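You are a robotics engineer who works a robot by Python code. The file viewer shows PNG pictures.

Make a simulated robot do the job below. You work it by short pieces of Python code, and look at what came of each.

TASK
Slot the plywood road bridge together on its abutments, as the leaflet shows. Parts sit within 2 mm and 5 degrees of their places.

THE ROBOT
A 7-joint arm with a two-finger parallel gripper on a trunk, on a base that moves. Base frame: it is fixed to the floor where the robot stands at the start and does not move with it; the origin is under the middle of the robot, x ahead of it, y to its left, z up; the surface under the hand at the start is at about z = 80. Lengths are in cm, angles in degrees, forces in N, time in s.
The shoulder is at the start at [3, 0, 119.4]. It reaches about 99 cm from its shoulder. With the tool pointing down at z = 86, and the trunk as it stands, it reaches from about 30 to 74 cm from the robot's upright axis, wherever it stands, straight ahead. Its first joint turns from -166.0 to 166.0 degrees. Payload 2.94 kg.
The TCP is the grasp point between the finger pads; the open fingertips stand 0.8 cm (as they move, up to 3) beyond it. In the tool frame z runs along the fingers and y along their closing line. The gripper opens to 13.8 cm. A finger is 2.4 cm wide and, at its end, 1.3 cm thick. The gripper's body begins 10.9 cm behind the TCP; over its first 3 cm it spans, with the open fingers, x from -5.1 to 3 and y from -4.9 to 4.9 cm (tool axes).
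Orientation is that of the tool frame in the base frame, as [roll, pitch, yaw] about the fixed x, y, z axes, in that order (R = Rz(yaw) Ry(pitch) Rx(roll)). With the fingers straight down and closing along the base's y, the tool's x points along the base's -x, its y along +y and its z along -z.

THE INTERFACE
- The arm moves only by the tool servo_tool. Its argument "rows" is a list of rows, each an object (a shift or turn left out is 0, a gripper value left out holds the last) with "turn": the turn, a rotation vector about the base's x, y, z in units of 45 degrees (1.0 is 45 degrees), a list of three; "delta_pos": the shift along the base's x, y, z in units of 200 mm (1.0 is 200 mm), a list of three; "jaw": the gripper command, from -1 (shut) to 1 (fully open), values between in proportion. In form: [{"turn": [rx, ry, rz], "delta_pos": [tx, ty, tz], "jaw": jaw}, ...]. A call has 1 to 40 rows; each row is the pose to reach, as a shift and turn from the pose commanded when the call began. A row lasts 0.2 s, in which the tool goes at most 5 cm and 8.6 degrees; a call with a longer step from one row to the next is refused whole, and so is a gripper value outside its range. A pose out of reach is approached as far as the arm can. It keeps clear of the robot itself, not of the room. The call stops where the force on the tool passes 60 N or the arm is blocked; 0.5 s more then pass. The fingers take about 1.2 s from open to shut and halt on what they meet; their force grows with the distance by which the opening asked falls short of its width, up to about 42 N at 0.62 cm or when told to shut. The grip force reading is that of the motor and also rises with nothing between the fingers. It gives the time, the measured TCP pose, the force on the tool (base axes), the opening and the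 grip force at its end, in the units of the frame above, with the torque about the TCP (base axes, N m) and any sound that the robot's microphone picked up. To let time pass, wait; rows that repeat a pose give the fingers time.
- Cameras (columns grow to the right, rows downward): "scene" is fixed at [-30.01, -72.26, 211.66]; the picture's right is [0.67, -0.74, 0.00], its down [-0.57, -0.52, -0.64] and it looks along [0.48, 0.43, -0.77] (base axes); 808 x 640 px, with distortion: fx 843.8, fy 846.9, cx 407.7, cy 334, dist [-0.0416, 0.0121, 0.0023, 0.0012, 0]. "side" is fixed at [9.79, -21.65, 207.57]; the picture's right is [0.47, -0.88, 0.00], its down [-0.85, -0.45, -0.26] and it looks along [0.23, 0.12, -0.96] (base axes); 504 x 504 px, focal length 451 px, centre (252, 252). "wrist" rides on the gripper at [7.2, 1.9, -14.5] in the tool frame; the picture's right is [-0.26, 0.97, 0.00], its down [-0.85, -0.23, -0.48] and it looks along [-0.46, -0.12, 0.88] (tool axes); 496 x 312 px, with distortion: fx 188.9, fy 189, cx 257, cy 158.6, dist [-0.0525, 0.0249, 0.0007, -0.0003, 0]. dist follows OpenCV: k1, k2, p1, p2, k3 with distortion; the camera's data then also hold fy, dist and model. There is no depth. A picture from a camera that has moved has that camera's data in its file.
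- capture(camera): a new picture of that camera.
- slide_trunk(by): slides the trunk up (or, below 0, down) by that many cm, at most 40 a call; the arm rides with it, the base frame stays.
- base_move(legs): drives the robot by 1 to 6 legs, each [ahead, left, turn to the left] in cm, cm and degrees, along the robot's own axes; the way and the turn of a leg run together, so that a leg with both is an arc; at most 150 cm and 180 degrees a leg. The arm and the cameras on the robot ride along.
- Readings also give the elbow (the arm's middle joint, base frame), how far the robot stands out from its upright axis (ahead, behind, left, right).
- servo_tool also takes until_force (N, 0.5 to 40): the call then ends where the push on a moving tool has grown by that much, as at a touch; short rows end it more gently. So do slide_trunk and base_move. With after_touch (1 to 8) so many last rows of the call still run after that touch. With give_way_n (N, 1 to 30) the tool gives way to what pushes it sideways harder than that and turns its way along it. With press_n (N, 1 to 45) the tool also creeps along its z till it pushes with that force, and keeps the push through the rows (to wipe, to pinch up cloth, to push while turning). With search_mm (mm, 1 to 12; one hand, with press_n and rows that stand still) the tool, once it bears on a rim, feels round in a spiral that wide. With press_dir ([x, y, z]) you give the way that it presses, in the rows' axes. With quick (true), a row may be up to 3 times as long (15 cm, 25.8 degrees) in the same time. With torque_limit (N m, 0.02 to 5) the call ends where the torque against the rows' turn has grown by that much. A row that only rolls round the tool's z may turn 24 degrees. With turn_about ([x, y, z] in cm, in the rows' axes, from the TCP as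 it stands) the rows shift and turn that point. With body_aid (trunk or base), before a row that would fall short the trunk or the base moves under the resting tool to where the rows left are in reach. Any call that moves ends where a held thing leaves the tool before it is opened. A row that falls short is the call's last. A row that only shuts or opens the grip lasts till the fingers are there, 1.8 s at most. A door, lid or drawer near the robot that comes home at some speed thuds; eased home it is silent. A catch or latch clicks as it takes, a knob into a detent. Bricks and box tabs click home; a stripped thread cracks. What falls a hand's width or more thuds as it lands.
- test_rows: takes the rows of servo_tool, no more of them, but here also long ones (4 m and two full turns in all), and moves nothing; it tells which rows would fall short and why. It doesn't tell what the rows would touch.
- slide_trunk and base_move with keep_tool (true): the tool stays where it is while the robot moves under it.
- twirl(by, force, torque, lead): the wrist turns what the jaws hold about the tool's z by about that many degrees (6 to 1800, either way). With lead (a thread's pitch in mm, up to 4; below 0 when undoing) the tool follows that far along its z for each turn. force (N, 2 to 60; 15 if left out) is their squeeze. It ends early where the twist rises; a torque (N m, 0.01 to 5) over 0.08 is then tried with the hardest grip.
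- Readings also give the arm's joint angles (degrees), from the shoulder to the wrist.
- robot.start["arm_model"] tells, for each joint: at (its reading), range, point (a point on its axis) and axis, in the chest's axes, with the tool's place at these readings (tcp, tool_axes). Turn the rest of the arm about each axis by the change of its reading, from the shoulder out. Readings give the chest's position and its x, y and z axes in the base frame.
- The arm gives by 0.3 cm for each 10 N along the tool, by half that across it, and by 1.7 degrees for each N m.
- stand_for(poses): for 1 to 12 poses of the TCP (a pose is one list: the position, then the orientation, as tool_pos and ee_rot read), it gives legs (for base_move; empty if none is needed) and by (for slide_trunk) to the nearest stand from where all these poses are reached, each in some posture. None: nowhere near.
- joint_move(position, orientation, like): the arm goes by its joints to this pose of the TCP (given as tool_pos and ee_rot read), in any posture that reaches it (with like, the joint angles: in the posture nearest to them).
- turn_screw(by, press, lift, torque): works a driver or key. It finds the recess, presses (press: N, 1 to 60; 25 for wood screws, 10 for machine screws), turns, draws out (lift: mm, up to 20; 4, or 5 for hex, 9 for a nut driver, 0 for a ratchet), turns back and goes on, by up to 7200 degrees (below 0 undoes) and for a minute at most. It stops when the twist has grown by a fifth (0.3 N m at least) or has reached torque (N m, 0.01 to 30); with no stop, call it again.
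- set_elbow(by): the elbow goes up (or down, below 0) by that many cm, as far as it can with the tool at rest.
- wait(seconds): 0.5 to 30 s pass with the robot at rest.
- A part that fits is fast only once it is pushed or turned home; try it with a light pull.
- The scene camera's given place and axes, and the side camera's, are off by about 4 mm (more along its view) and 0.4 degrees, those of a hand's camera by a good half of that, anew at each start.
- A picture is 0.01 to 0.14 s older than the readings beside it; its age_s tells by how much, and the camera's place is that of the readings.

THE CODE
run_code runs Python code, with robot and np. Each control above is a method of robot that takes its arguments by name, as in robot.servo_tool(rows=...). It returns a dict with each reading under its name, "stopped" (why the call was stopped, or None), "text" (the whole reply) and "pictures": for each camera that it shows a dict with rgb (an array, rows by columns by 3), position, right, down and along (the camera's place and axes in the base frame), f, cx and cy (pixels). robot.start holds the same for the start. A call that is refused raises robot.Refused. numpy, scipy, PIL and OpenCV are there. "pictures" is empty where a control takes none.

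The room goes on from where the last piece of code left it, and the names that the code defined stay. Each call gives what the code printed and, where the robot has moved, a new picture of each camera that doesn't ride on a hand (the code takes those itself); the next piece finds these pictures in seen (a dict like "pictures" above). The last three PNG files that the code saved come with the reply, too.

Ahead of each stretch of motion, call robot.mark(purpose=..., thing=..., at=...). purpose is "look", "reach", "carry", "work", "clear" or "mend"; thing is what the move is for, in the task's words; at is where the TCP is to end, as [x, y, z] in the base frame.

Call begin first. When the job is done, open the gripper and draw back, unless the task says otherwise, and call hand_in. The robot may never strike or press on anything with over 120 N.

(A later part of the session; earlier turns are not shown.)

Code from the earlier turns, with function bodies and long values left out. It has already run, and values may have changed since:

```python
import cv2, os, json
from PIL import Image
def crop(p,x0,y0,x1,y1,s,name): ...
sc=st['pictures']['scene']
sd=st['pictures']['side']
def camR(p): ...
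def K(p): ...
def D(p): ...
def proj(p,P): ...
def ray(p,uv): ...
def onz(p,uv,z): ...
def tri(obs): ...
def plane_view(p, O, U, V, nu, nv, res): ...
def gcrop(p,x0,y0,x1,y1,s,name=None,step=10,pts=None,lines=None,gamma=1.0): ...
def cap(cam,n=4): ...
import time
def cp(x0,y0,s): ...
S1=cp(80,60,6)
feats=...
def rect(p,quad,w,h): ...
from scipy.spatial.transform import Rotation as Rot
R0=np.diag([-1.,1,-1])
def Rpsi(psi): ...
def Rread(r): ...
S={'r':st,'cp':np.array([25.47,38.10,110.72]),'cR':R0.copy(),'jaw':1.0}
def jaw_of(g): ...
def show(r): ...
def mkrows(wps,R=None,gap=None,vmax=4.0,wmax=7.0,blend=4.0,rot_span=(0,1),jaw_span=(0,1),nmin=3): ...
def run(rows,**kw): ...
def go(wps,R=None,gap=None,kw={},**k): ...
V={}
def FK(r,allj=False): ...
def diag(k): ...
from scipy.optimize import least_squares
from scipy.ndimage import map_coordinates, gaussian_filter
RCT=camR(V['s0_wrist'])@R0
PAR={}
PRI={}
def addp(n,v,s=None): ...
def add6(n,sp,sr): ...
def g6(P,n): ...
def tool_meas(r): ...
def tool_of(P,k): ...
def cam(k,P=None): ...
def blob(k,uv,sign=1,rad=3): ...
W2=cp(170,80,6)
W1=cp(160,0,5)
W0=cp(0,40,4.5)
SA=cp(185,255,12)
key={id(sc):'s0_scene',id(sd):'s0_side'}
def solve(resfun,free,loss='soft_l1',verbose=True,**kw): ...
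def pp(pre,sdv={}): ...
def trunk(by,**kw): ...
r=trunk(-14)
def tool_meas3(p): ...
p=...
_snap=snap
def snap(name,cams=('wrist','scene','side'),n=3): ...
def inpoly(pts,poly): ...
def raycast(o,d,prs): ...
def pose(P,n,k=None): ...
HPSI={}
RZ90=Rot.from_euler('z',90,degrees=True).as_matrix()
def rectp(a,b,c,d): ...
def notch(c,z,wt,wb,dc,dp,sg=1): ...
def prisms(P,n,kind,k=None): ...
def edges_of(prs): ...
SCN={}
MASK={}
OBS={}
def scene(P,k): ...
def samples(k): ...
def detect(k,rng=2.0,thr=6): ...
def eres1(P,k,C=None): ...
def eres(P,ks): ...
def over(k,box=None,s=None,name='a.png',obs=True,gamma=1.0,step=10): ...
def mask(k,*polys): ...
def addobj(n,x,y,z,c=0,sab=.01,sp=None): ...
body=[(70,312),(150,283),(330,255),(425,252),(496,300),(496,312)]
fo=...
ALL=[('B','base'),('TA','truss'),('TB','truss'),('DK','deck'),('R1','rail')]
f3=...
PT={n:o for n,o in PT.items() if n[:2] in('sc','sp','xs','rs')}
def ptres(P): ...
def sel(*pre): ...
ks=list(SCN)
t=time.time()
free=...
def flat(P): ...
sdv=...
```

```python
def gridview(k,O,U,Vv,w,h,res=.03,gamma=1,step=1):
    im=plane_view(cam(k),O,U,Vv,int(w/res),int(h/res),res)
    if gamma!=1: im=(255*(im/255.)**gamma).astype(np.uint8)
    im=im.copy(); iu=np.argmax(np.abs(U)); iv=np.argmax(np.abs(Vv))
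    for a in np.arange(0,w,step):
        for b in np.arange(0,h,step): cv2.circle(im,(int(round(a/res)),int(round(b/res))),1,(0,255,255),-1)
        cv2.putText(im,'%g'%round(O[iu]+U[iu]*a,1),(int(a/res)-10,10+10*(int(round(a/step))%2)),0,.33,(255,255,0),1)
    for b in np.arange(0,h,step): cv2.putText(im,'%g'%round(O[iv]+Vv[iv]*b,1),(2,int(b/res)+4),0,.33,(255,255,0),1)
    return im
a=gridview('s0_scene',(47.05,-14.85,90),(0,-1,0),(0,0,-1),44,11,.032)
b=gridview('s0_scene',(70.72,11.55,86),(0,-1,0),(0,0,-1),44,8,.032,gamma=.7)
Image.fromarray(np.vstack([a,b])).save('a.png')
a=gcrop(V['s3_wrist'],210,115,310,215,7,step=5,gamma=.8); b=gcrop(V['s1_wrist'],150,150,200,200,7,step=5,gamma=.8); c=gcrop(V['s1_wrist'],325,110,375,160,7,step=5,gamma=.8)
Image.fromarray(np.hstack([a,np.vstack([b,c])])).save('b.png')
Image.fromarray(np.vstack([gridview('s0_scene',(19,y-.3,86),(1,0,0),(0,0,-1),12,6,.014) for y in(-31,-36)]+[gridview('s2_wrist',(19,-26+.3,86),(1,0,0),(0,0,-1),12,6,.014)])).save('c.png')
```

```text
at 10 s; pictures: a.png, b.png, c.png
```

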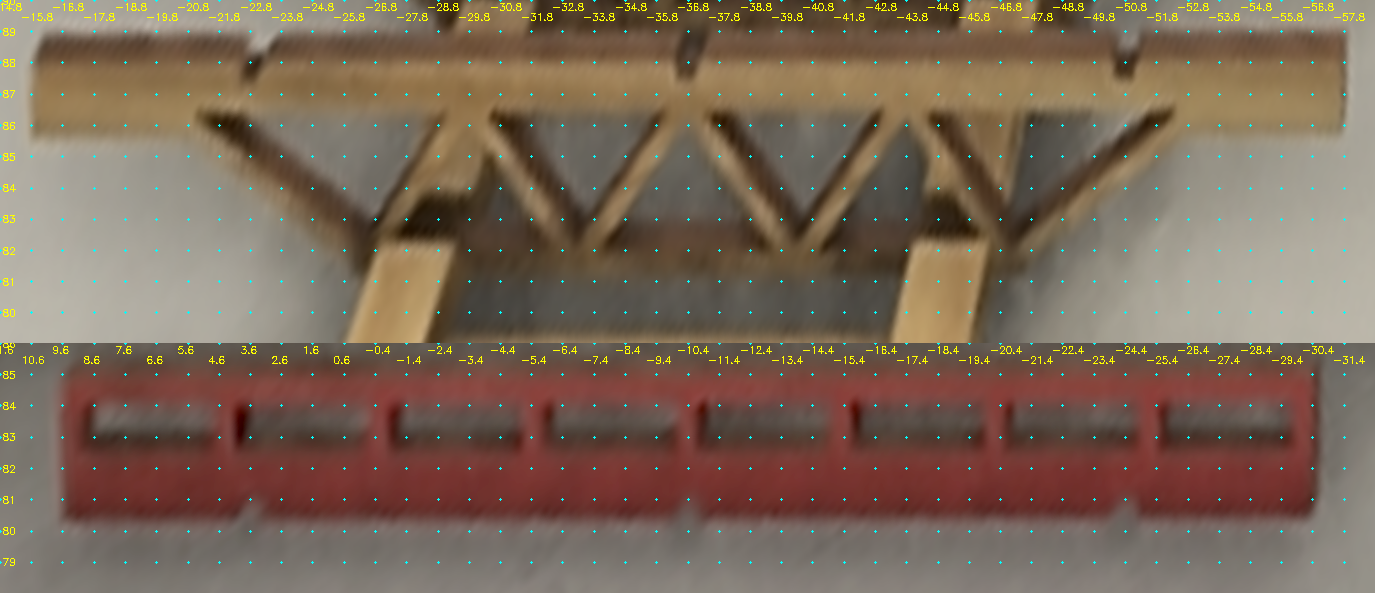

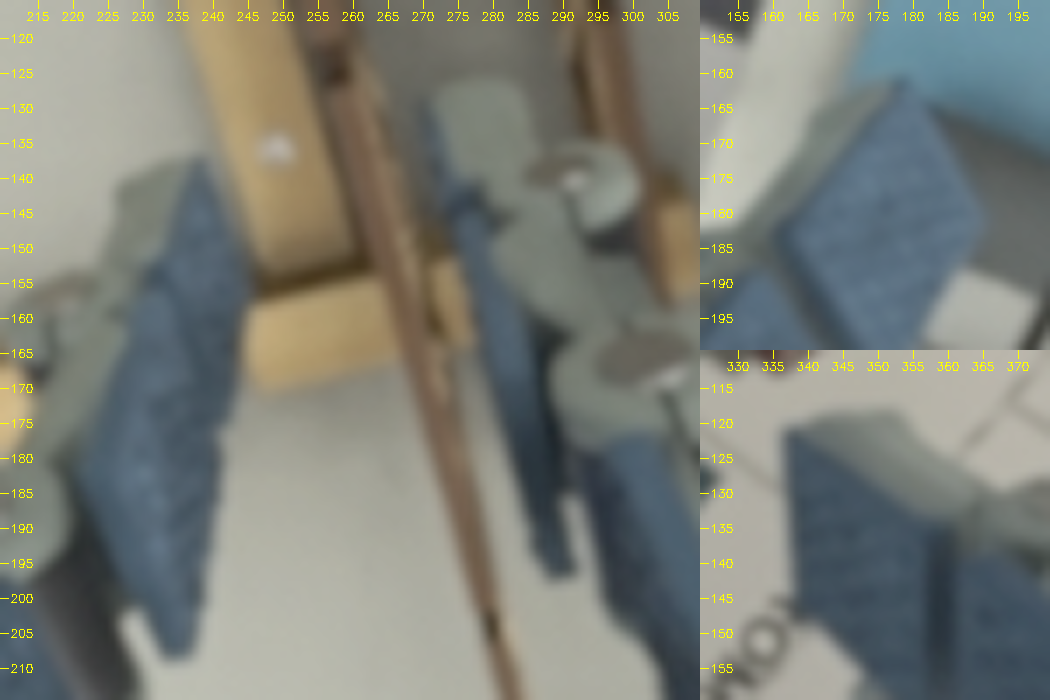

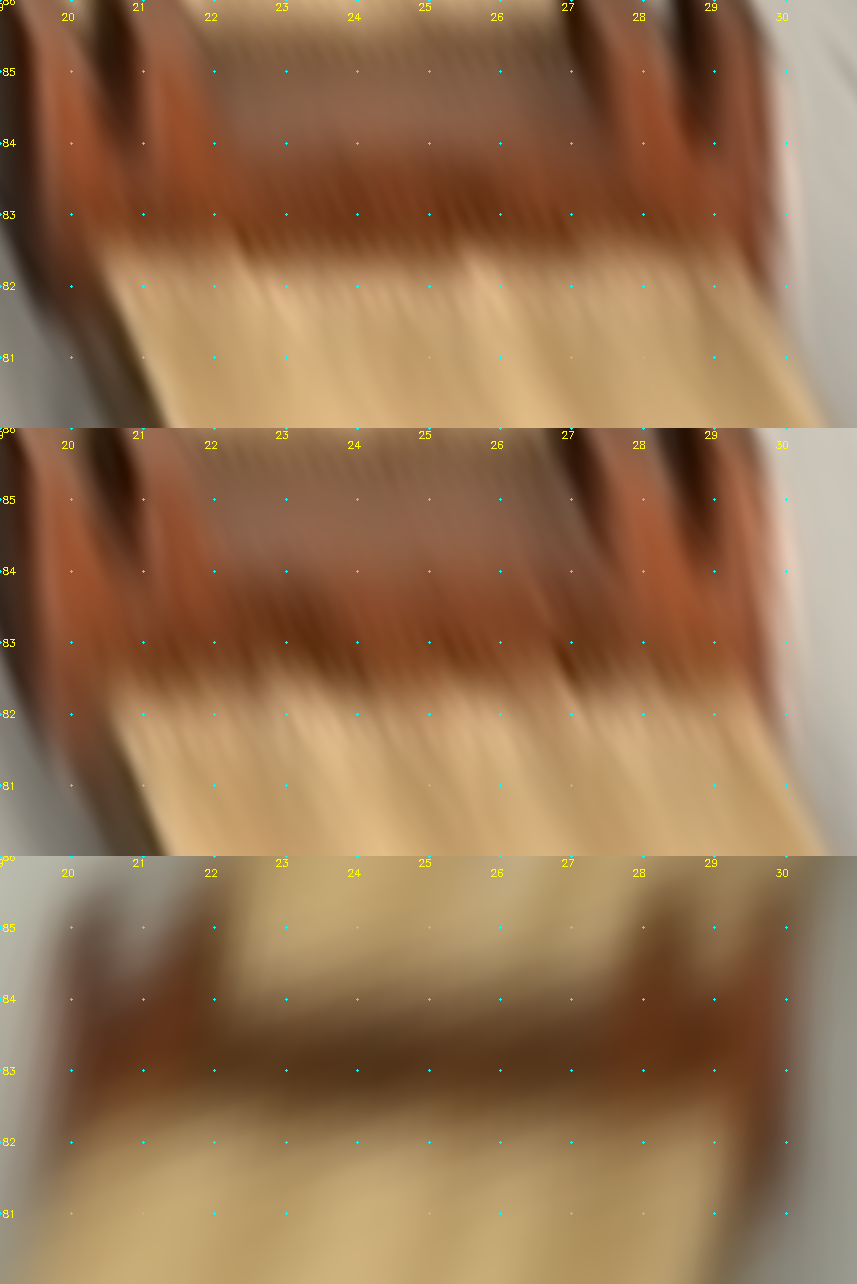

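```python
_prisms0=prisms
addp('truss.hm',1.5,.2); addp('truss.H',6.6,.2)
def prisms(P,n,kind,k=None):
    if kind!='truss': return _prisms0(P,n,kind,k)
    R,t=pose(P,n,k); g=lambda a:P['truss.'+a]; l,h,H,hm=g('l'),g('h'),g('H'),g('hm')
    pr=[[-l,-h],[-15.8,-h],[-15.6,-hm],[15.6,-hm],[15.8,-h],[l,-h],[l,0]]
    for c in(g('ns'),0,-g('ns')): pr+=notch(c,0,g('nw'),g('nb'),.25,g('nd'))
    pr+=[[-l,0]]
    web=[[-15.8,-h],[-10.7,-H],[10.7,-H],[15.8,-h],[15.6,-hm],[-15.6,-hm]]
    return [dict(R=R@RZ90,t=t,poly=np.array(q,float),t0=-g('t')/2,t1=g('t')/2,obj=n,kind=kind) for q in(pr,web)]
addp('fing.x',1.2,.06); addp('fing.z0',.8,.06); addp('fing.z3',2.9,.2); addp('fing.e',0,.05)
def toolcam(P):
    p=V['s0_wrist']; q={a:p[a] for a in('f','cx','cy','fy','dist')}; d,dR=g6(P,'mount')
    q['position']=np.array([7.07,1.92,-14.6])+d; q['right'],q['down'],q['along']=RCT@dR.T; return q
def fres(P):
    x,z0,z3,e=[P['fing.'+a] for a in('x','z0','z3','e')]; a=13.77/2+e; b=1.49+e
    X=[(x,-a,z0),(x,a,z0),(-x,-a,z0),(-x,a,z0),(x,-b,z3),(x,b,z3)]
    return ((proj(toolcam(P),X)-[(178.7,161),(336,121),(190.5,181.5),(338.3,147),(238.7,137),(269.5,128.5)])/.5).ravel()
print(fres(PAR)*.5)
PRI['deck.t']=(.5,.1); PAR['deck.t']=.5; PRI['truss.t']=(.6,.02); PRI['rail.t']=(.6,.02); PRI['base.sb']=(.34,.02); PRI['base.pt']=(1,.2)
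def flat(P): return np.array([P['B.z']-P['base.ah']-P['base.pt']-P['p_spot.z'],P['R1.z']-P['rail.h']-P['p_spot.z'],P['TA.z']-P['TB.z']])/.04
free=free+sel('fing.','truss.hm','truss.H')
for rng in(1.5,1.2):
    for k in ks: detect(k,rng)
    sdv=solve(lambda P:np.r_[eres(P,ks),ptres(P),flat(P),fres(P)],free,max_nfev=6*len(free))
for n in['scene','side','mount','fing','bias','s0_wrist','s1_wrist','s2_wrist','s3_wrist','B','base','TA','TB','truss','DK','deck','R1','rail','p_spot']: pp(n+'.',sdv)
print(fres(PAR)*.5); print(tool_of(PAR,'s3_wrist')[0])
```

```text
[ 4.26 -3.68 -2.08 -1.83  3.16 -3.33 -2.32 -2.52  1.58 -2.48  0.31 -1.6 ]
cost 663.3 n 5308
cost 559.3 n 5462
scene. x=-0.13(0.15) y=0.05(0.14) z=-0.44(0.16) a=-0.46(0.04) b=0.19(0.05) c=0.01(0.07)
side. x=0.35(0.18) y=-0.27(0.17) z=0.36(0.13) a=-0.10(0.07) b=0.13(0.08) c=0.14(0.06)
mount. x=0.17(0.04) y=0.02(0.03) z=0.60(0.09) a=-0.03(0.05) b=-0.08(0.06) c=0.06(0.07)
fing. x=1.19(0.02) z0=0.75(0.06) z3=2.89(0.12) e=0.05(0.03)
bias. wrist=-0.03(0.02) scene=0.05(0.02) side=-0.10(0.02)
s0_wrist. x=0.01(0.04) y=-0.03(0.04) z=-0.02(0.04) a=0.06(0.06) b=0.06(0.06) c=-0.05(0.05)
s1_wrist. x=-0.01(0.04) y=0.07(0.04) z=0.02(0.04) a=-0.07(0.06) b=0.00(0.07) c=0.02(0.05)
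s2_wrist. x=-0.03(0.04) y=-0.01(0.03) z=-0.03(0.03) a=-0.01(0.06) b=0.01(0.05) c=0.02(0.04)
s3_wrist. x=0.02(0.04) y=-0.03(0.04) z=0.03(0.04) a=-0.03(0.07) b=0.01(0.06) c=0.02(0.05)
B. x=26.86(0.04) y=13.06(0.04) z=89.05(0.10) a=0.00(0.01) b=0.00(0.01) c=0.07(0.06)
base. pw=7.95(0.01) pl=24.96(0.03) pt=1.04(0.04) ah=8.02(0.02) aw=5.01(0.01) sc=2.39(0.01) sw=0.46(0.01) sb=0.30(0.01) sd=2.18(0.09) ai=17.43(0.02) awl=21.14(0.02) ao=22.47(0.02) wh=0.67(0.02)
TA. x=47.40(0.05) y=-36.92(0.07) z=87.61(0.11) a=-0.00(0.01) b=-0.00(0.01) c=0.08(0.06)
TB. x=52.41(0.05) y=-36.91(0.07) z=87.61(0.11) a=-0.00(0.01) b=-0.00(0.01) c=0.06(0.07)
truss. l=21.00(0.02) h=2.44(0.03) t=0.56(0.01) ns=13.98(0.02) nw=0.54(0.05) nb=0.36(0.03) nd=0.59(0.03) hm=1.50(0.20) H=6.58(0.04)
DK. x=62.67(0.06) y=-31.65(0.08) z=81.04(0.11) a=-0.00(0.01) b=0.00(0.01) c=7.89(0.07)
deck. l=20.99(0.02) w=2.83(0.02) t=0.37(0.06)
R1. x=71.00(0.07) y=-10.55(0.07) z=83.86(0.11) a=0.00(0.01) b=0.00(0.01) c=0.09(0.07)
rail. l=19.97(0.03) h=3.90(0.03) t=0.61(0.02) nw=0.54(0.06) nb=0.36(0.05) nd=0.43(0.05)
p_spot. x=31.84(0.05) y=-22.85(0.05) z=79.95(0.11)
[ 0.62 -0.52 -0.02  0.16 -0.03  0.03 -0.34 -0.02 -0.28 -0.3   0.18  0.17]
[ 47.36 -36.87  96.93]
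at 10 s; pictures: none, as the robot has not moved
```

```python
PRI['mount.z']=(0.3,.4)
r=go([(47.42,-36.93,87.65)],Rpsi(-90.1),vmax=2.5)
p=snap('s4',('wrist',)); diag('s4_wrist')
SCN['s4_wrist']=ALL[1:]; MASK['s4_wrist']=MASK['s3_wrist']
over('s4_wrist',name='a.png');
```

```text
t 11.5 pos [47.34, -37.04, 87.61] rot [180.0, 0.1, 89.6] F [-1.0, 0.2, -0.1] T [0.04, 0.02, 0.0] gap 2.98 0.2 q [18.1, 45.7, -34.9, 80.8, 27.6, 62.0, 32.5] chest [-0.02, -0.07, 105.45] stop None
  cmd [ 47.42 -36.93  87.65]
s4 cam in tool [  7.11   1.96 -14.58] in cmd [  7.01   1.92 -14.53]
s4_wrist FK [ 47.33 -37.12  87.68] read [47.34, -37.04, 87.61] cmd [ 47.42 -36.93  87.65] fromcam [ 47.41 -37.14  87.69] | rot err FK [-0.09 -0.06 -0.22] read [-0.1  0.  -0.3] cam [-0.11 -0.01 -0.2 ]
at 12 s; pictures: scene, side, a.png
```

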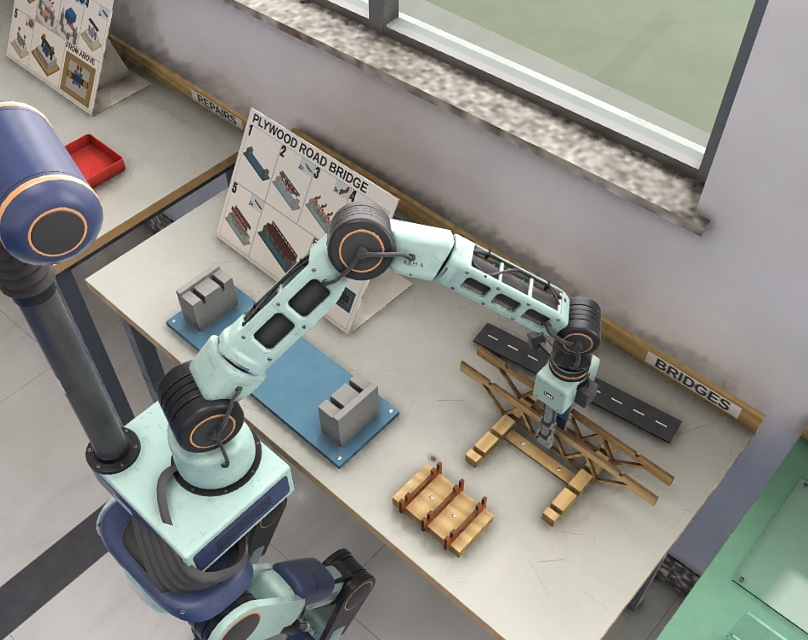

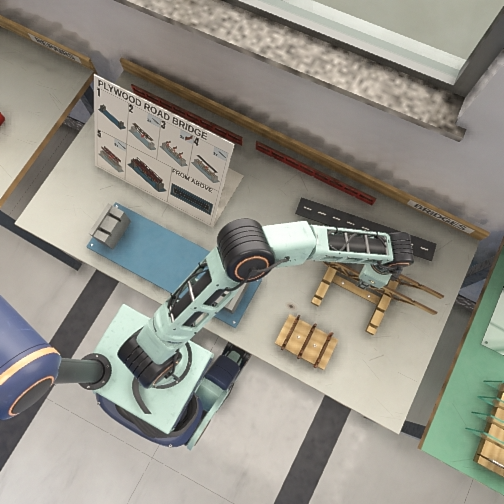

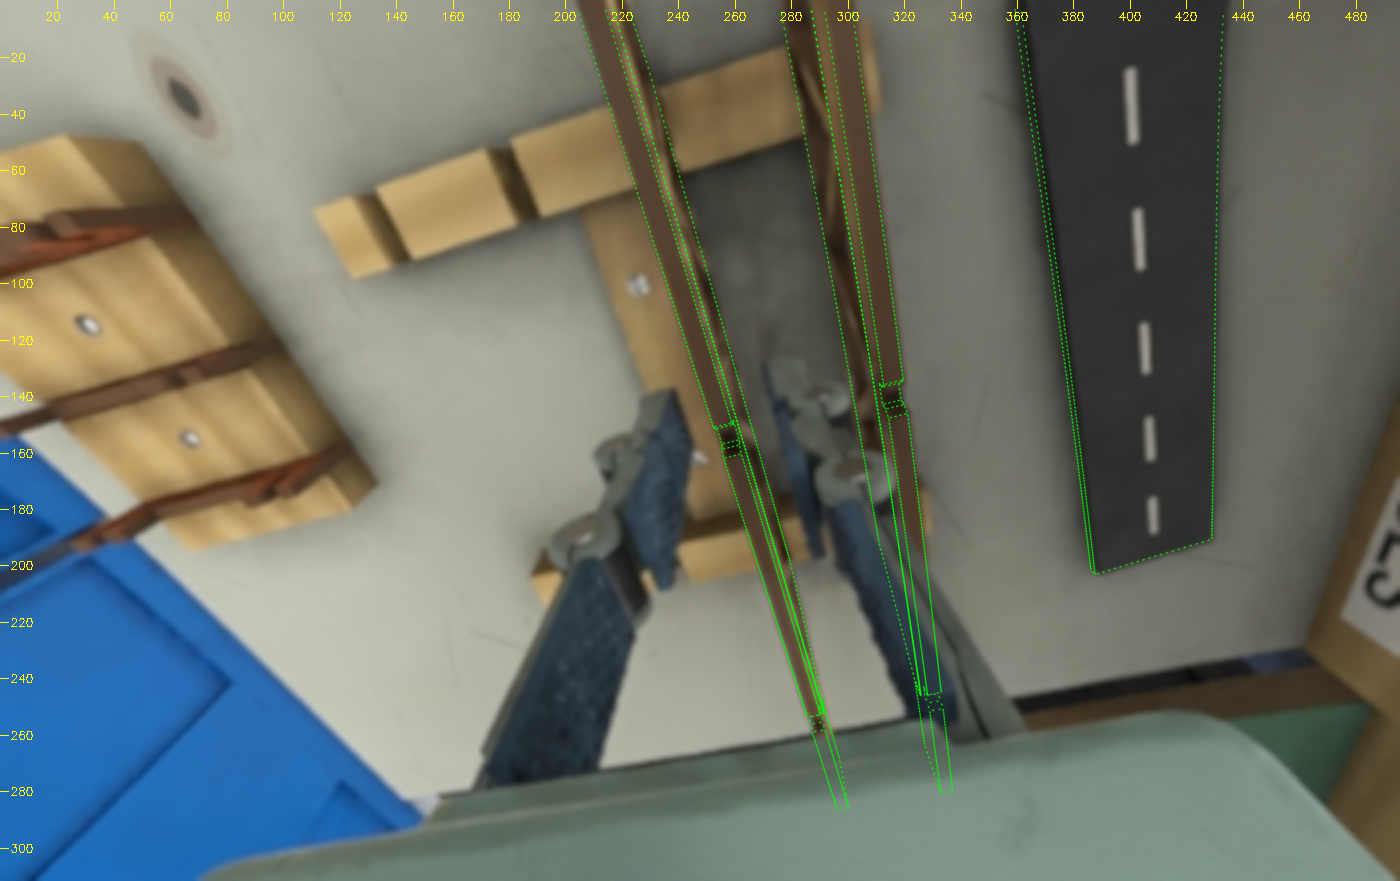

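```python
def grip(d=(0,0,0),turn=(0,0,0),jaw=-1):
    d=[float(a)/20 for a in d]; t=[float(a)/45 for a in turn]; j0=S['jaw']
    rows=[{'delta_pos':d,'turn':t,'jaw':float(j)} for j in(j0+(jaw-j0)*.35,j0+(jaw-j0)*.7,jaw,jaw)]
    return run(rows)
r=grip((.04,.08,0),(0,0,.25))
p=snap('s5'); diag('s5_wrist'); gcrop(p,0,0,496,312,2.8,'a.png',step=20);
```

```text
t 12.8 pos [47.5, -36.87, 87.57] rot [-180.0, 0.1, 90.3] F [-0.9, 0.0, -0.8] T [-0.03, -0.04, 0.03] gap 0.59 42.0 q [18.0, 45.8, -34.8, 80.8, 27.5, 61.9, 32.2] chest [-0.02, -0.07, 105.45] stop None
  cmd [ 47.46 -36.85  87.65]
s5 cam in tool [  7.04   1.91 -14.5 ] in cmd [  7.04   1.93 -14.41]
s5_wrist FK [ 47.41 -37.02  87.56] read [47.5, -36.87, 87.57] cmd [ 47.46 -36.85  87.65] fromcam [ 47.46 -37.06  87.59] | rot err FK [-0.13  0.04  0.05] read [-0.1  -0.    0.15] cam [-0.24  0.07 -0.06]
at 13 s; pictures: scene, side, a.png
```

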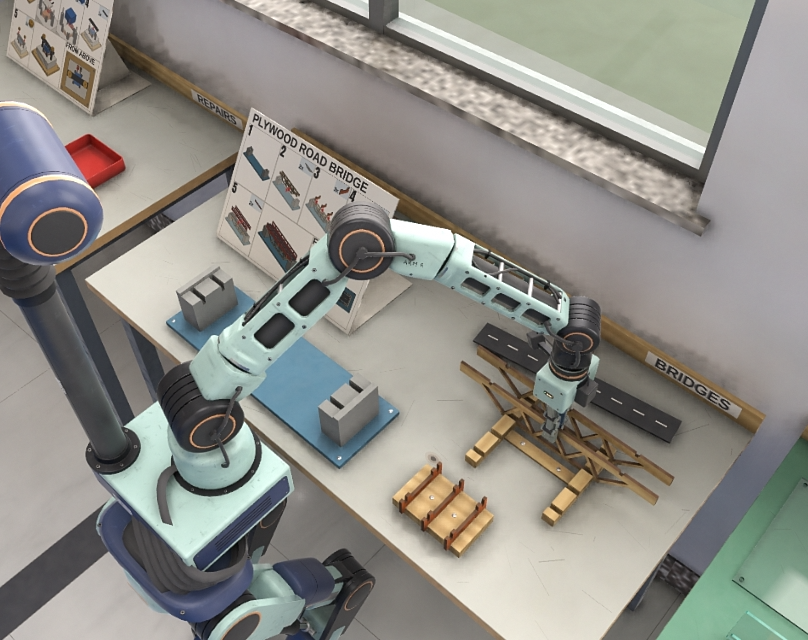

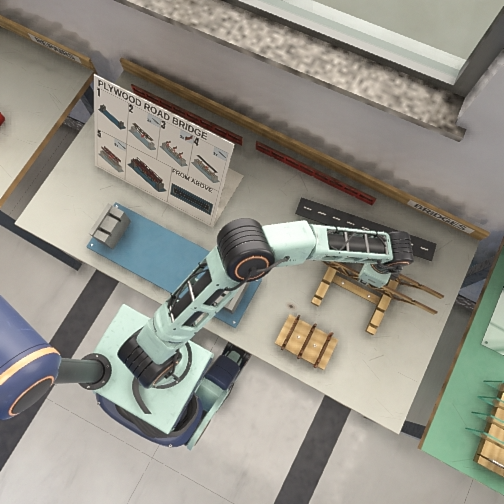

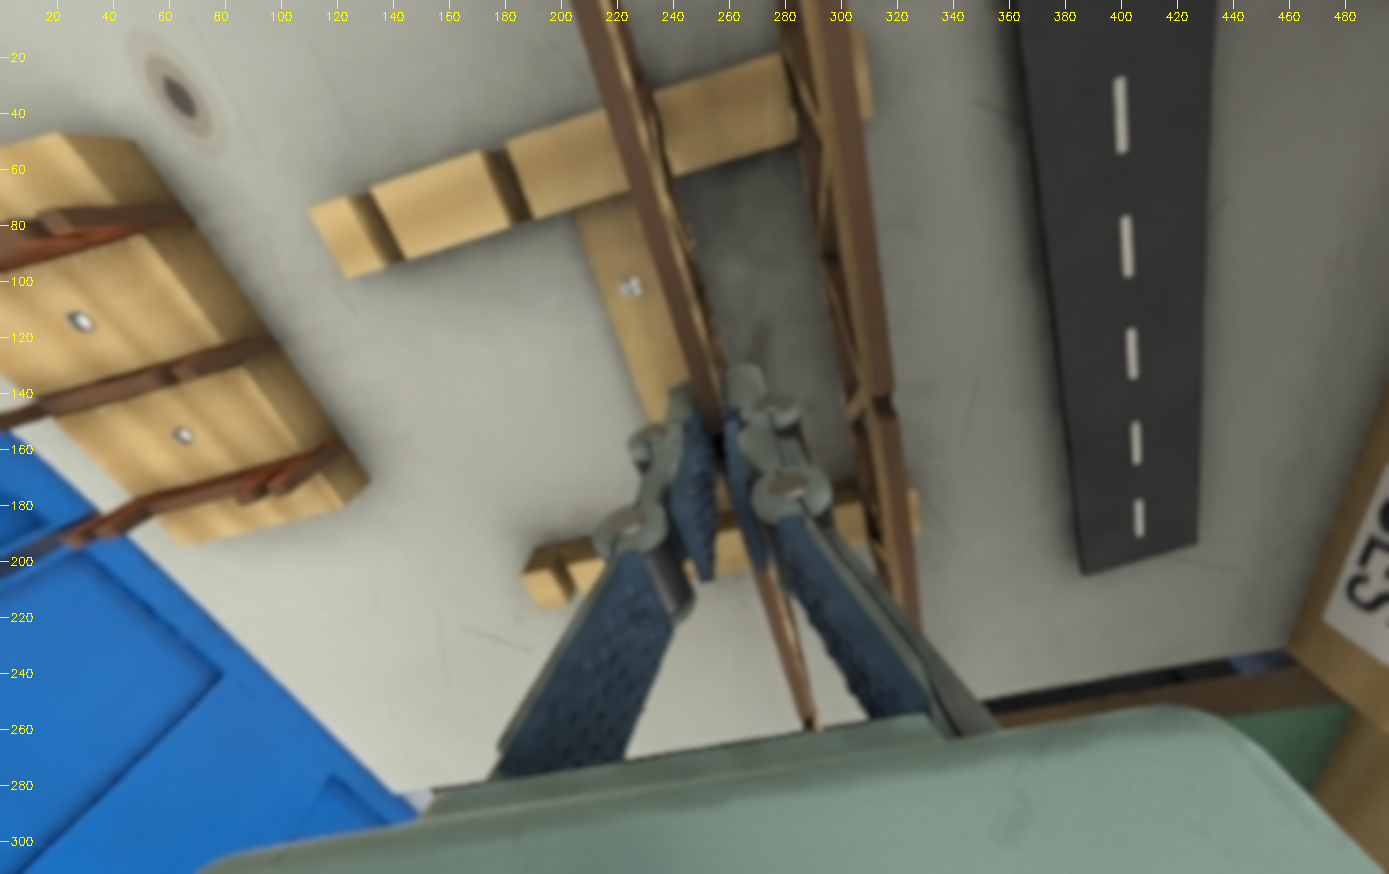

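```python
robot.mark(purpose='carry',thing='first truss',at=[29.25,13.0,89.6])
rows=mkrows([(47.44,-36.85,99.5),(29.25,13.0,99.5),(29.25,13.0,93.3)],Rpsi(-89.93),blend=[7,3])
t=robot.test_rows(rows=rows); print(len(rows),t['text'])
if not t['would fall short'] if 'would fall short' in t else True:
    r=run(rows)
    p=snap('s6'); diag('s6_wrist'); gcrop(p,0,0,496,312,2.8,'a.png',step=20);
```

```text
20 every row is in reach
t 17.7 pos [29.13, 13.12, 93.03] rot [-180.0, 0.1, 90.4] F [0.7, 0.0, -1.0] T [0.03, -0.01, 0.02] gap 0.59 41.0 q [-65.3, -4.3, -37.4, 136.5, -3.7, 47.0, 120.2] chest [-0.03, -0.06, 105.51] stop None
  cmd [29.25 13.   93.3 ]
s6 cam in tool [  7.03   1.95 -14.5 ] in cmd [  7.19   1.79 -14.22]
s6_wrist FK [29.05 12.99 93.02] read [29.13, 13.12, 93.03] cmd [29.25 13.   93.3 ] fromcam [29.16 12.93 93.04] | rot err FK [-0.1  -0.03  0.23] read [-0.1  -0.    0.33] cam [-0.21 -0.03  0.12]
at 18 s; pictures: scene, side, a.png
```

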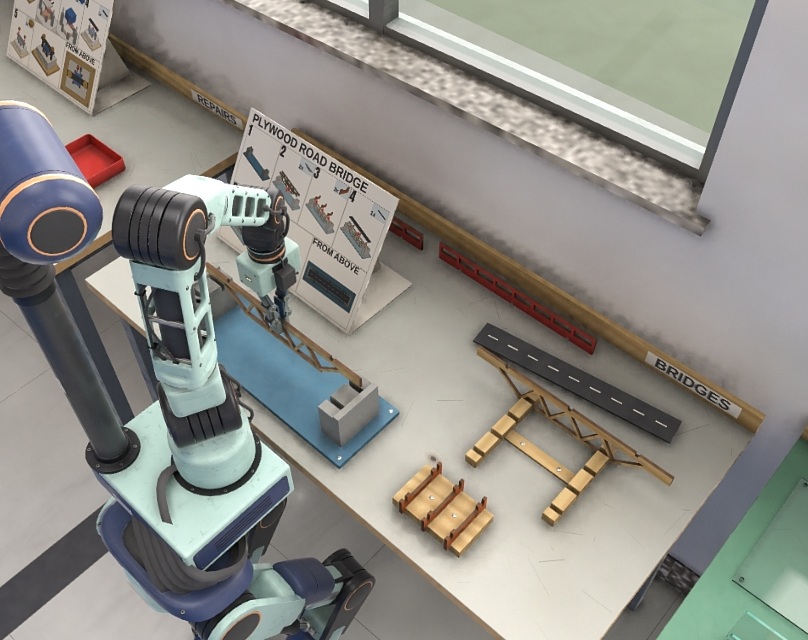

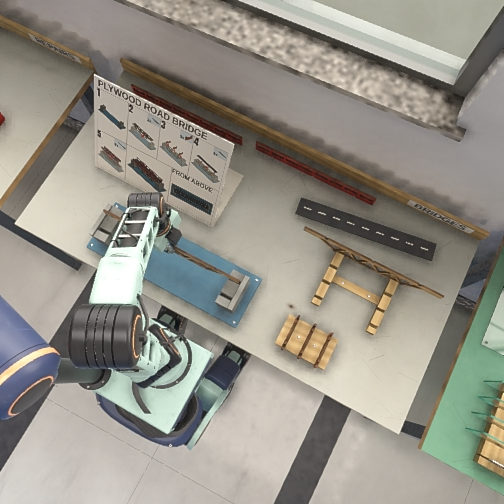

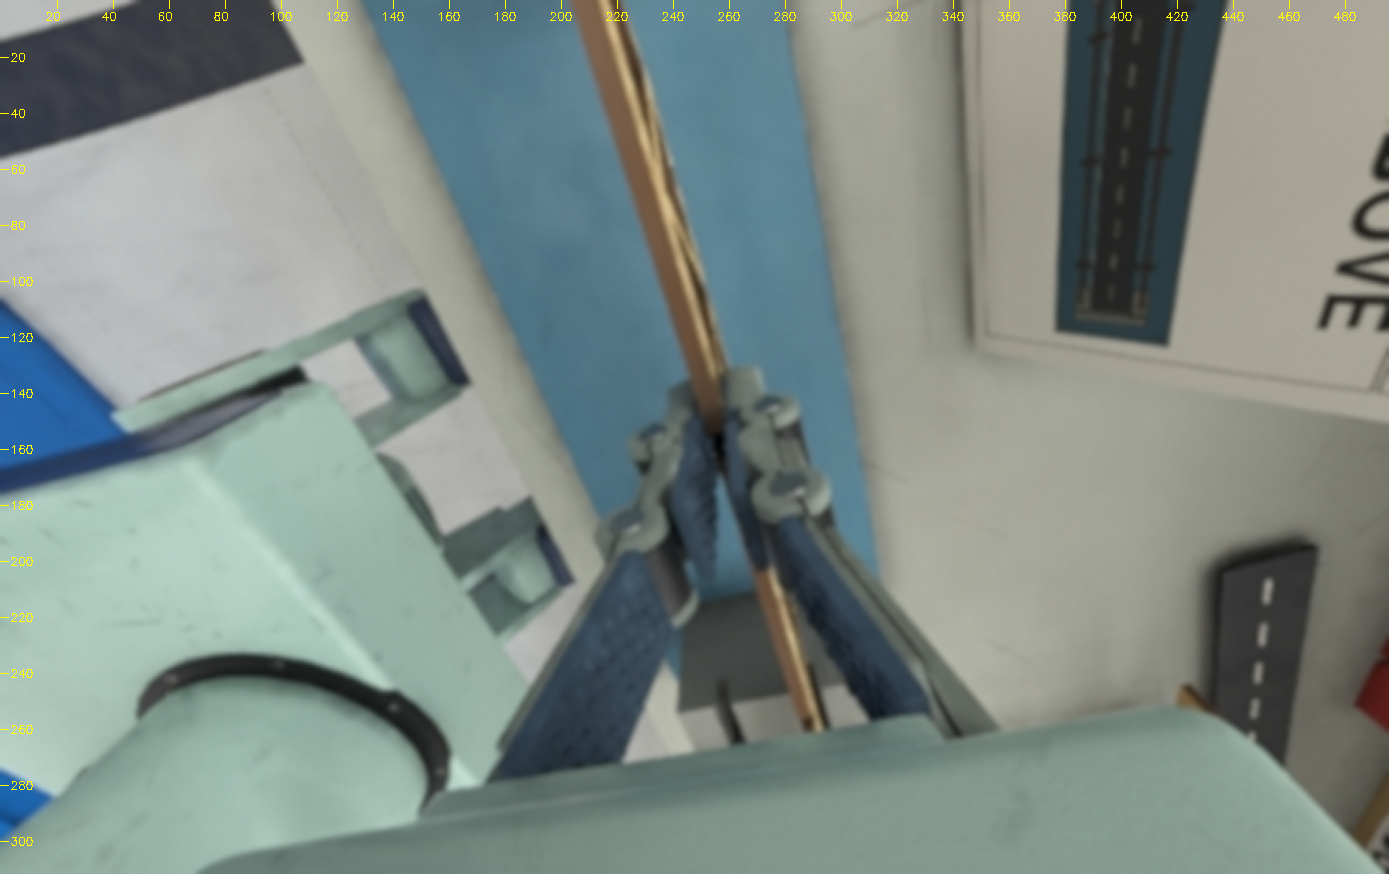

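```python
fc=[[(238,136),(247,135),(252,152),(258,165),(258,200),(248,222),(242,226),(222,274),(172,282),(211,190),(224,152)],[(258,130),(272,130),(286,142),(298,180),(358,260),(310,260),(280,203),(268,203),(258,165)]]
HPSI['H1']=-90; addobj('H1',0,.05,0,0,sab=.3,sp=.15); PRI['H1.c']=(0,.3); PRI['H1.x']=(0,.03)
SCN['s6_wrist']=[('B','base'),('H1','truss')]; mask('s6_wrist',body,*fc)
SCN['s6_scene']=[('B','base'),('H1','truss')]; mask('s6_scene',[(110,180),(205,215),(207,285),(216,335),(220,362),(242,385),(262,440),(295,480),(200,560),(100,450)],[(235,225),(300,240),(298,280),(290,335),(272,338),(258,303),(236,282)])
SCN['s6_side']=[('B','base'),('H1','truss')]; mask('s6_side',[(128,192),(165,192),(184,222),(180,250),(166,252),(155,240),(142,275),(138,320),(85,320),(100,255),(112,235)])
SCN['s5_wrist']=[('H1','truss'),('TB','truss'),('DK','deck')]; MASK['s5_wrist']=MASK['s6_wrist']
for k in('s4_wrist','s5_wrist'):
    for n in('xs1','xs2','rs1'): PT[n].append((k,blob(k,tuple(proj(cam(k),[PAR['p_'+n+'.'+a] for a in 'xyz'])[0]),1,6)))
PT={n:[o for o in v if o[0] not in('s4_wrist','s5_wrist')] for n,v in PT.items()}
def fit(kk,fr,rngs=(2.5,1.5,1.2),extra=None,showp=True):
    for rng in rngs:
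        for k in kk: detect(k,rng)
        sdv=solve(lambda P:np.r_[eres(P,kk),extra(P) if extra else []],fr,max_nfev=8*(len(fr)+1),verbose=False)
    if showp:
        for n in sorted(set(a.split('.')[0] for a in fr)): pp(n+'.',sdv)
        print([(k,len(OBS[k]['ei']),float(np.median(np.abs(eres1(PAR,k))).round(2))) for k in kk])
    return sdv
def rel(n,k):
    R,t=pose(PAR,n,k); Rb,tb=pose(PAR,'B'); d=Rb.T@(t-tb); rv=Rot.from_matrix(Rb.T@R).as_rotvec(degrees=True)
    print(n,'world',t,'rel B',d,'rot',rv); return d,rv
k6=['s6_wrist','s6_scene','s6_side']
fit(k6+['s4_wrist','s5_wrist'],sel('H1.','s6_','s4_','s5_')); rel('H1','s6_wrist')
ks=ks+k6+['s4_wrist','s5_wrist']; free=list(dict.fromkeys(free+sel('H1.','s6_','s4_','s5_')))
glob=lambda P:np.r_[ptres(P),flat(P),fres(P)]
fit(ks,free,(1.2,),glob); rel('H1','s6_wrist'); print(tool_of(PAR,'s6_wrist')[0])
over('s6_wrist',(120,0,340,280),name='a.png'); over('s6_scene',(195,250,400,460),name='b.png'); over('s6_side',(80,190,270,335),name='c.png');
```

```text
H1. x=0.00(0.01) y=0.05(0.04) z=0.15(0.03) a=0.15(0.10) b=0.52(0.07) c=0.05(0.02)
s4_wrist. x=-0.04(0.00) y=0.06(0.02) z=-0.12(0.01) a=-0.12(0.05) b=-0.01(0.04) c=-0.01(0.02)
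s5_wrist. x=-0.01(0.01) y=0.07(0.02) z=-0.07(0.02) a=-0.06(0.05) b=0.05(0.05) c=0.04(0.03)
s6_wrist. x=-0.05(0.01) y=-0.04(0.03) z=-0.09(0.02) a=-0.07(0.06) b=0.07(0.06) c=-0.11(0.03)
[('s6_wrist', 477, 0.18), ('s6_scene', 736, 0.15), ('s6_side', 274, 0.1), ('s4_wrist', 751, 0.12), ('s5_wrist', 709, 0.12)]
H1 world [29.06 13.04 93.08] rel B [ 2.2  -0.02  4.03] rot [-0.05  0.57  0.17]
B. x=26.90(0.03) y=13.01(0.03) z=88.94(0.08) a=0.00(0.01) b=-0.00(0.01) c=0.03(0.05)
DK. x=62.68(0.04) y=-31.75(0.05) z=80.95(0.09) a=0.00(0.01) b=0.00(0.01) c=7.84(0.06)
H1. x=-0.00(0.02) y=-0.02(0.05) z=0.03(0.08) a=0.12(0.10) b=0.55(0.08) c=-0.01(0.06)
R1. x=71.03(0.05) y=-10.66(0.05) z=83.75(0.10) a=0.00(0.01) b=0.00(0.01) c=0.06(0.06)
TA. x=47.40(0.03) y=-37.02(0.05) z=87.53(0.09) a=-0.00(0.01) b=0.00(0.01) c=0.04(0.05)
TB. x=52.41(0.03) y=-37.01(0.05) z=87.53(0.09) a=-0.00(0.01) b=-0.00(0.01) c=0.02(0.05)
base. pw=7.96(0.01) pl=24.97(0.02) pt=1.02(0.03) ah=8.03(0.01) aw=5.01(0.01) sc=2.41(0.01) sw=0.46(0.01) sb=0.32(0.01) sd=2.51(0.07) ai=17.43(0.01) awl=21.17(0.02) ao=22.49(0.02) wh=0.65(0.01)
bias. wrist=-0.04(0.02) scene=0.06(0.01) side=-0.12(0.02)
deck. l=21.00(0.02) w=2.82(0.01) t=0.40(0.05)
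fing. x=1.19(0.02) z0=0.79(0.05) z3=2.91(0.11) e=0.02(0.03)
mount. x=0.14(0.04) y=0.02(0.02) z=0.75(0.08) a=-0.02(0.04) b=-0.17(0.05) c=0.12(0.05)
p_rs1. x=44.92(0.05) y=-32.99(0.06) z=80.26(0.13)
p_rs2. x=44.88(0.06) y=-41.08(0.06) z=80.31(0.12)
p_screwL_far. x=33.79(0.09) y=36.81(0.07) z=80.91(0.26)
p_screwL_near. x=20.20(0.07) y=36.79(0.08) z=80.87(0.15)
p_screwR_far. x=33.81(0.06) y=-10.75(0.06) z=80.81(0.14)
p_screwR_near. x=20.20(0.05) y=-10.87(0.06) z=80.93(0.11)
p_spot. x=31.86(0.03) y=-22.92(0.04) z=79.84(0.09)
p_xs1. x=24.93(0.05) y=-28.63(0.05) z=81.96(0.10)
p_xs2. x=24.97(0.06) y=-33.59(0.06) z=81.95(0.11)
rail. l=19.98(0.02) h=3.90(0.03) t=0.61(0.02) nw=0.53(0.06) nb=0.36(0.05) nd=0.35(0.05)
s0_wrist. x=0.01(0.04) y=-0.03(0.04) z=-0.00(0.04) a=0.02(0.05) b=0.10(0.06) c=-0.05(0.04)
s1_wrist. x=-0.00(0.04) y=0.07(0.03) z=0.05(0.03) a=-0.04(0.05) b=0.01(0.06) c=0.03(0.04)
s2_wrist. x=-0.01(0.03) y=-0.01(0.03) z=0.01(0.03) a=0.02(0.05) b=-0.02(0.05) c=0.03(0.04)
s3_wrist. x=0.02(0.03) y=-0.05(0.03) z=0.08(0.03) a=-0.01(0.06) b=-0.02(0.05) c=0.02(0.04)
s4_wrist. x=-0.03(0.03) y=0.02(0.03) z=-0.06(0.03) a=-0.06(0.06) b=-0.01(0.05) c=0.01(0.04)
s5_wrist. x=0.01(0.03) y=0.03(0.03) z=-0.02(0.03) a=-0.01(0.06) b=0.03(0.05) c=0.04(0.05)
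s6_wrist. x=-0.00(0.03) y=-0.03(0.04) z=-0.06(0.03) a=-0.04(0.06) b=0.04(0.06) c=-0.08(0.04)
scene. x=-0.12(0.12) y=-0.01(0.12) z=-0.48(0.13) a=-0.46(0.04) b=0.21(0.04) c=-0.02(0.05)
side. x=0.41(0.14) y=-0.34(0.14) z=0.32(0.11) a=-0.09(0.06) b=0.15(0.06) c=0.10(0.05)
truss. l=21.00(0.02) h=2.43(0.02) t=0.56(0.01) ns=13.99(0.02) nw=0.54(0.03) nb=0.36(0.02) nd=0.61(0.02) hm=1.50(0.20) H=6.61(0.03)
[('s0_wrist', 554, 0.29), ('s1_wrist', 335, 0.16), ('s2_wrist', 743, 0.14), ('s3_wrist', 627, 0.14), ('s0_scene', 1016, 0.07), ('s3_scene', 829, 0.11), ('s0_side', 1066, 0.13), ('s6_wrist', 473, 0.17), ('s6_scene', 735, 0.1), ('s6_side', 274, 0.09), ('s4_wrist', 750, 0.11), ('s5_wrist', 708, 0.11)]
H1 world [29.1  12.98 92.99] rel B [ 2.19 -0.03  4.05] rot [-0.05  0.57  0.18]
[29.1  13.   92.96]
at 18 s; pictures: a.png, b.png, c.png
```

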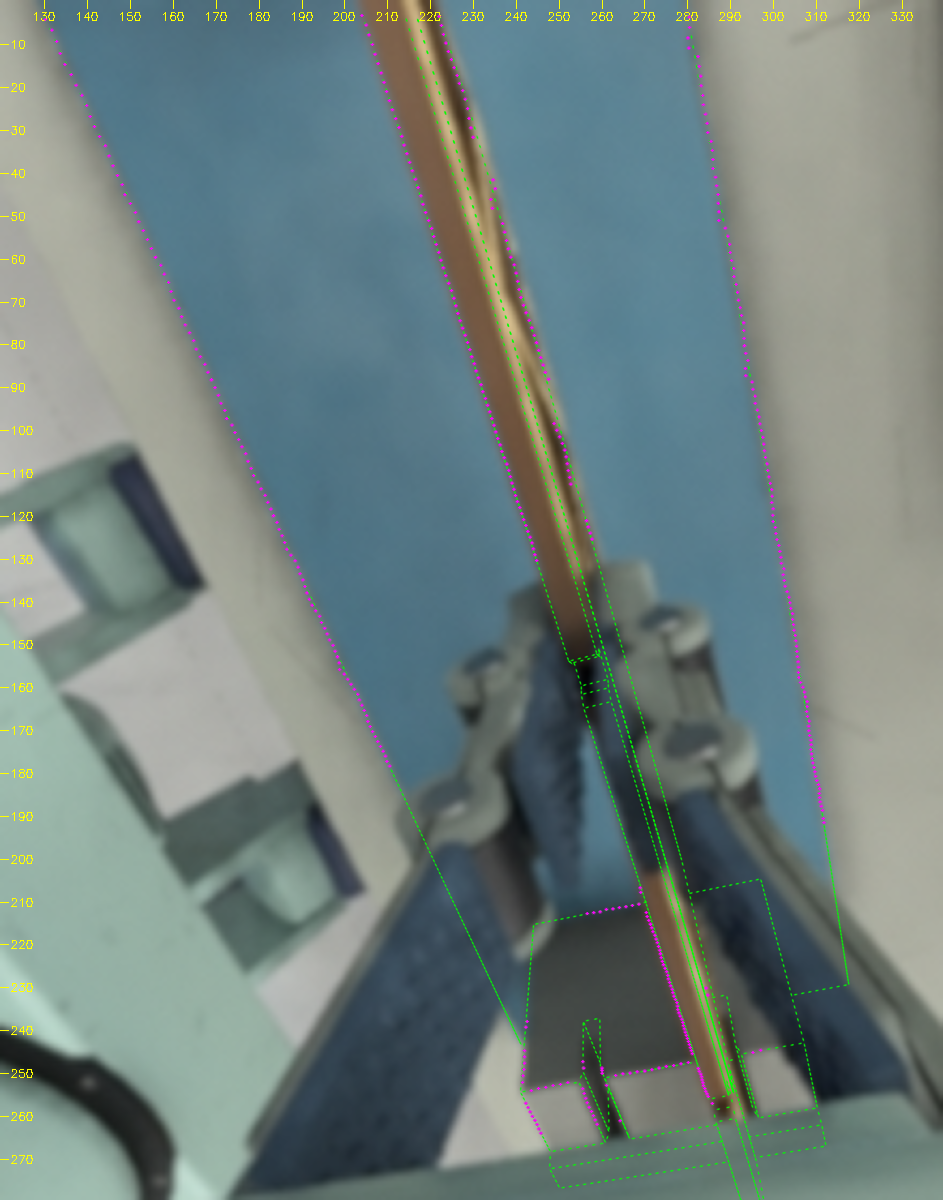

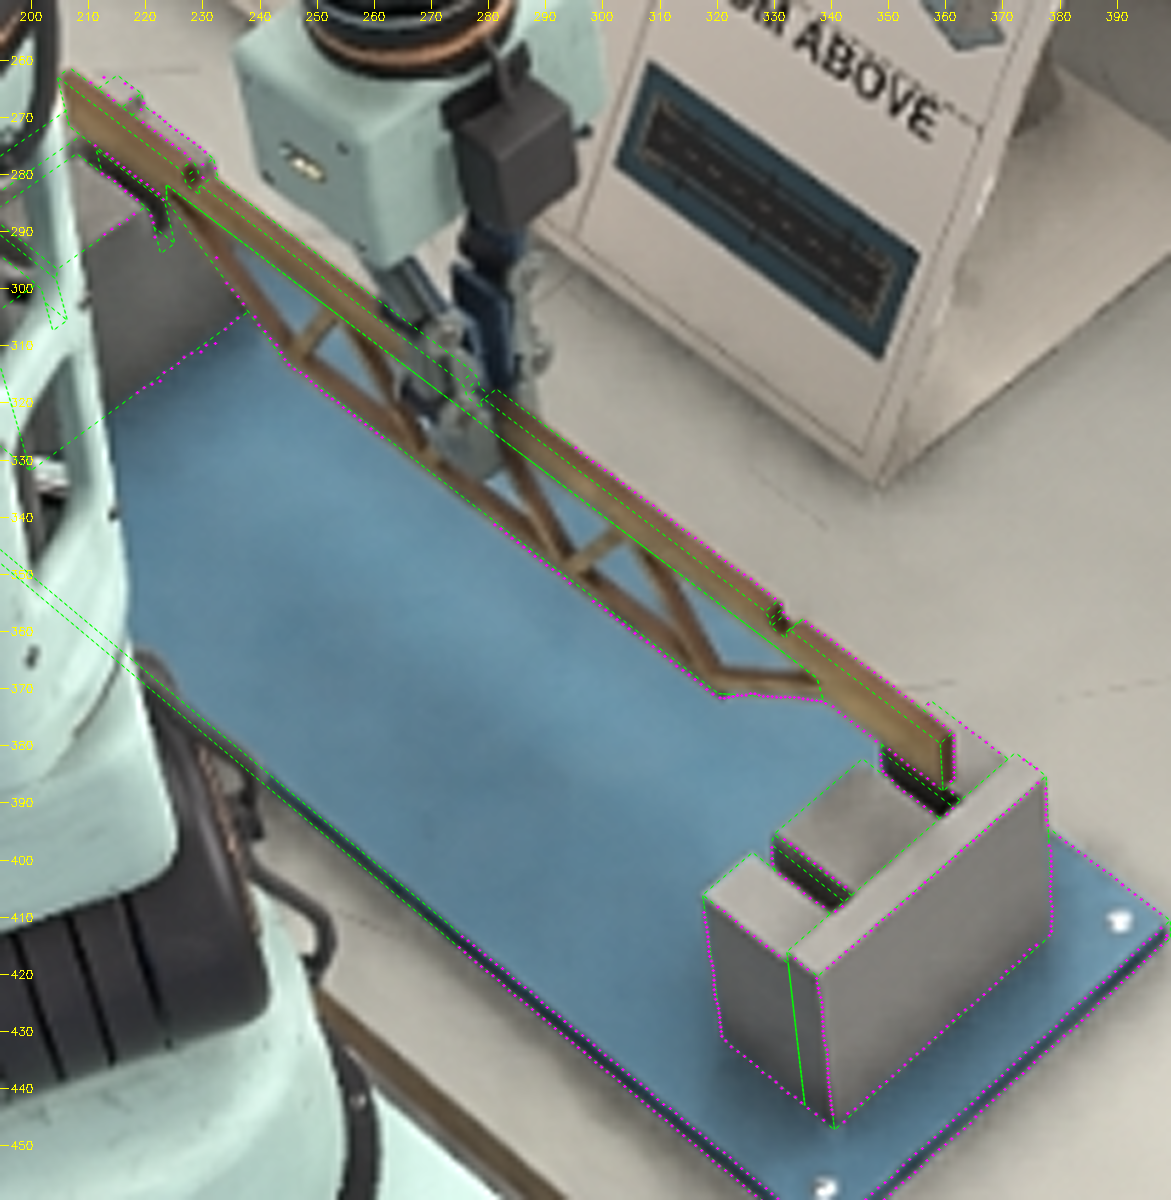

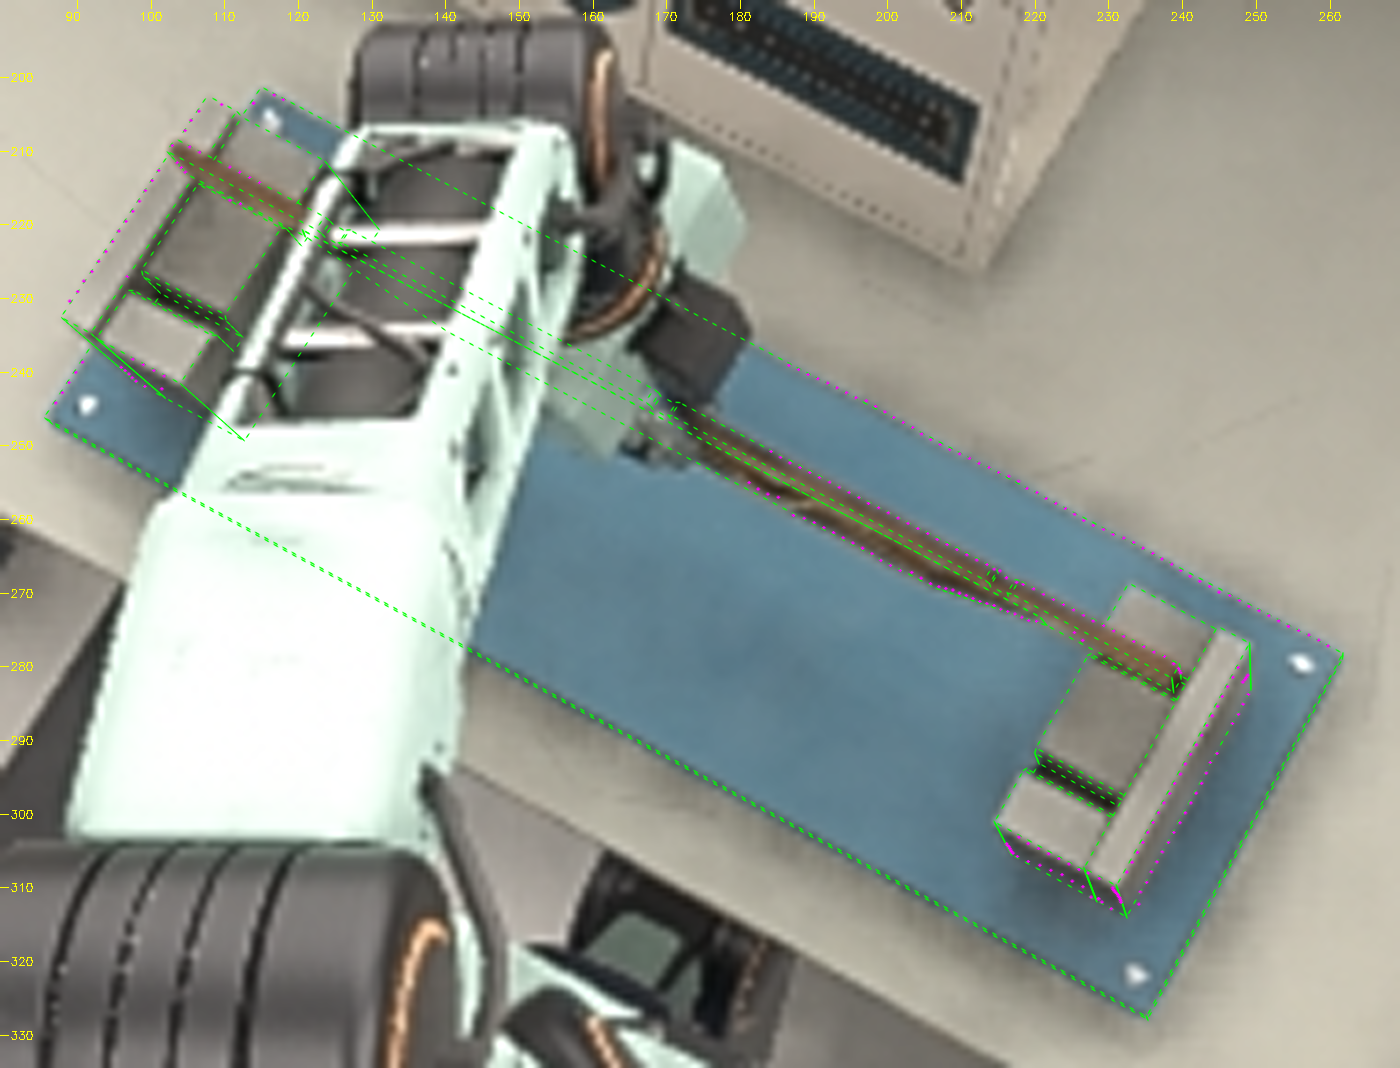

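```python
PAR['base.sd']=1.8; PRI['base.sd']=(1.8,.02)
def step(d,turn=(0,0,0),n=3,**kw):
    rows=[{'delta_pos':[float(a)/20*(i+1)/n for a in d],'turn':[float(a)/45*(i+1)/n for a in turn]} for i in range(n)]
    return run(rows,**kw)
def again(name,prev,H,freeH=False,cams=('wrist','scene','side'),rngs=(2.5,1.2)):
    snap(name); kk=[]
    for c in cams:
        k=name+'_'+c; SCN[k]=SCN[prev+'_'+c]; kk.append(k)
        if prev+'_'+c in MASK: MASK[k]=MASK[prev+'_'+c]
    fit(kk,sel(name+'_')+(sel(H+'.') if freeH else []),rngs); return rel(H,name+'_wrist')
step((.21,.03,-.7),(0,0,-.22))
again('s7','s6','H1');
```

```text
t 18.6 pos [29.54, 12.94, 92.5] rot [-179.9, 0.2, 89.7] F [1.0, -1.0, -0.2] T [-0.03, 0.01, 0.03] gap 0.59 41.2 q [-64.9, -2.8, -37.9, 136.5, -2.5, 45.9, 119.1] chest [-0.03, -0.07, 105.51] stop None
  cmd [29.46 13.03 92.6 ]
s7 cam in tool [  7.13   1.82 -14.56] in cmd [  7.08   1.94 -14.43]
s7_wrist. x=-0.04(0.01) y=0.03(0.02) z=-0.10(0.02) a=0.03(0.04) b=0.06(0.05) c=-0.05(0.02)
[('s7_wrist', 472, 0.16), ('s7_scene', 653, 0.14), ('s7_side', 277, 0.12)]
H1 world [29.4  12.92 92.4 ] rel B [ 2.5  -0.1   3.46] rot [-0.04  0.71 -0.42]
at 19 s; pictures: scene, side
```

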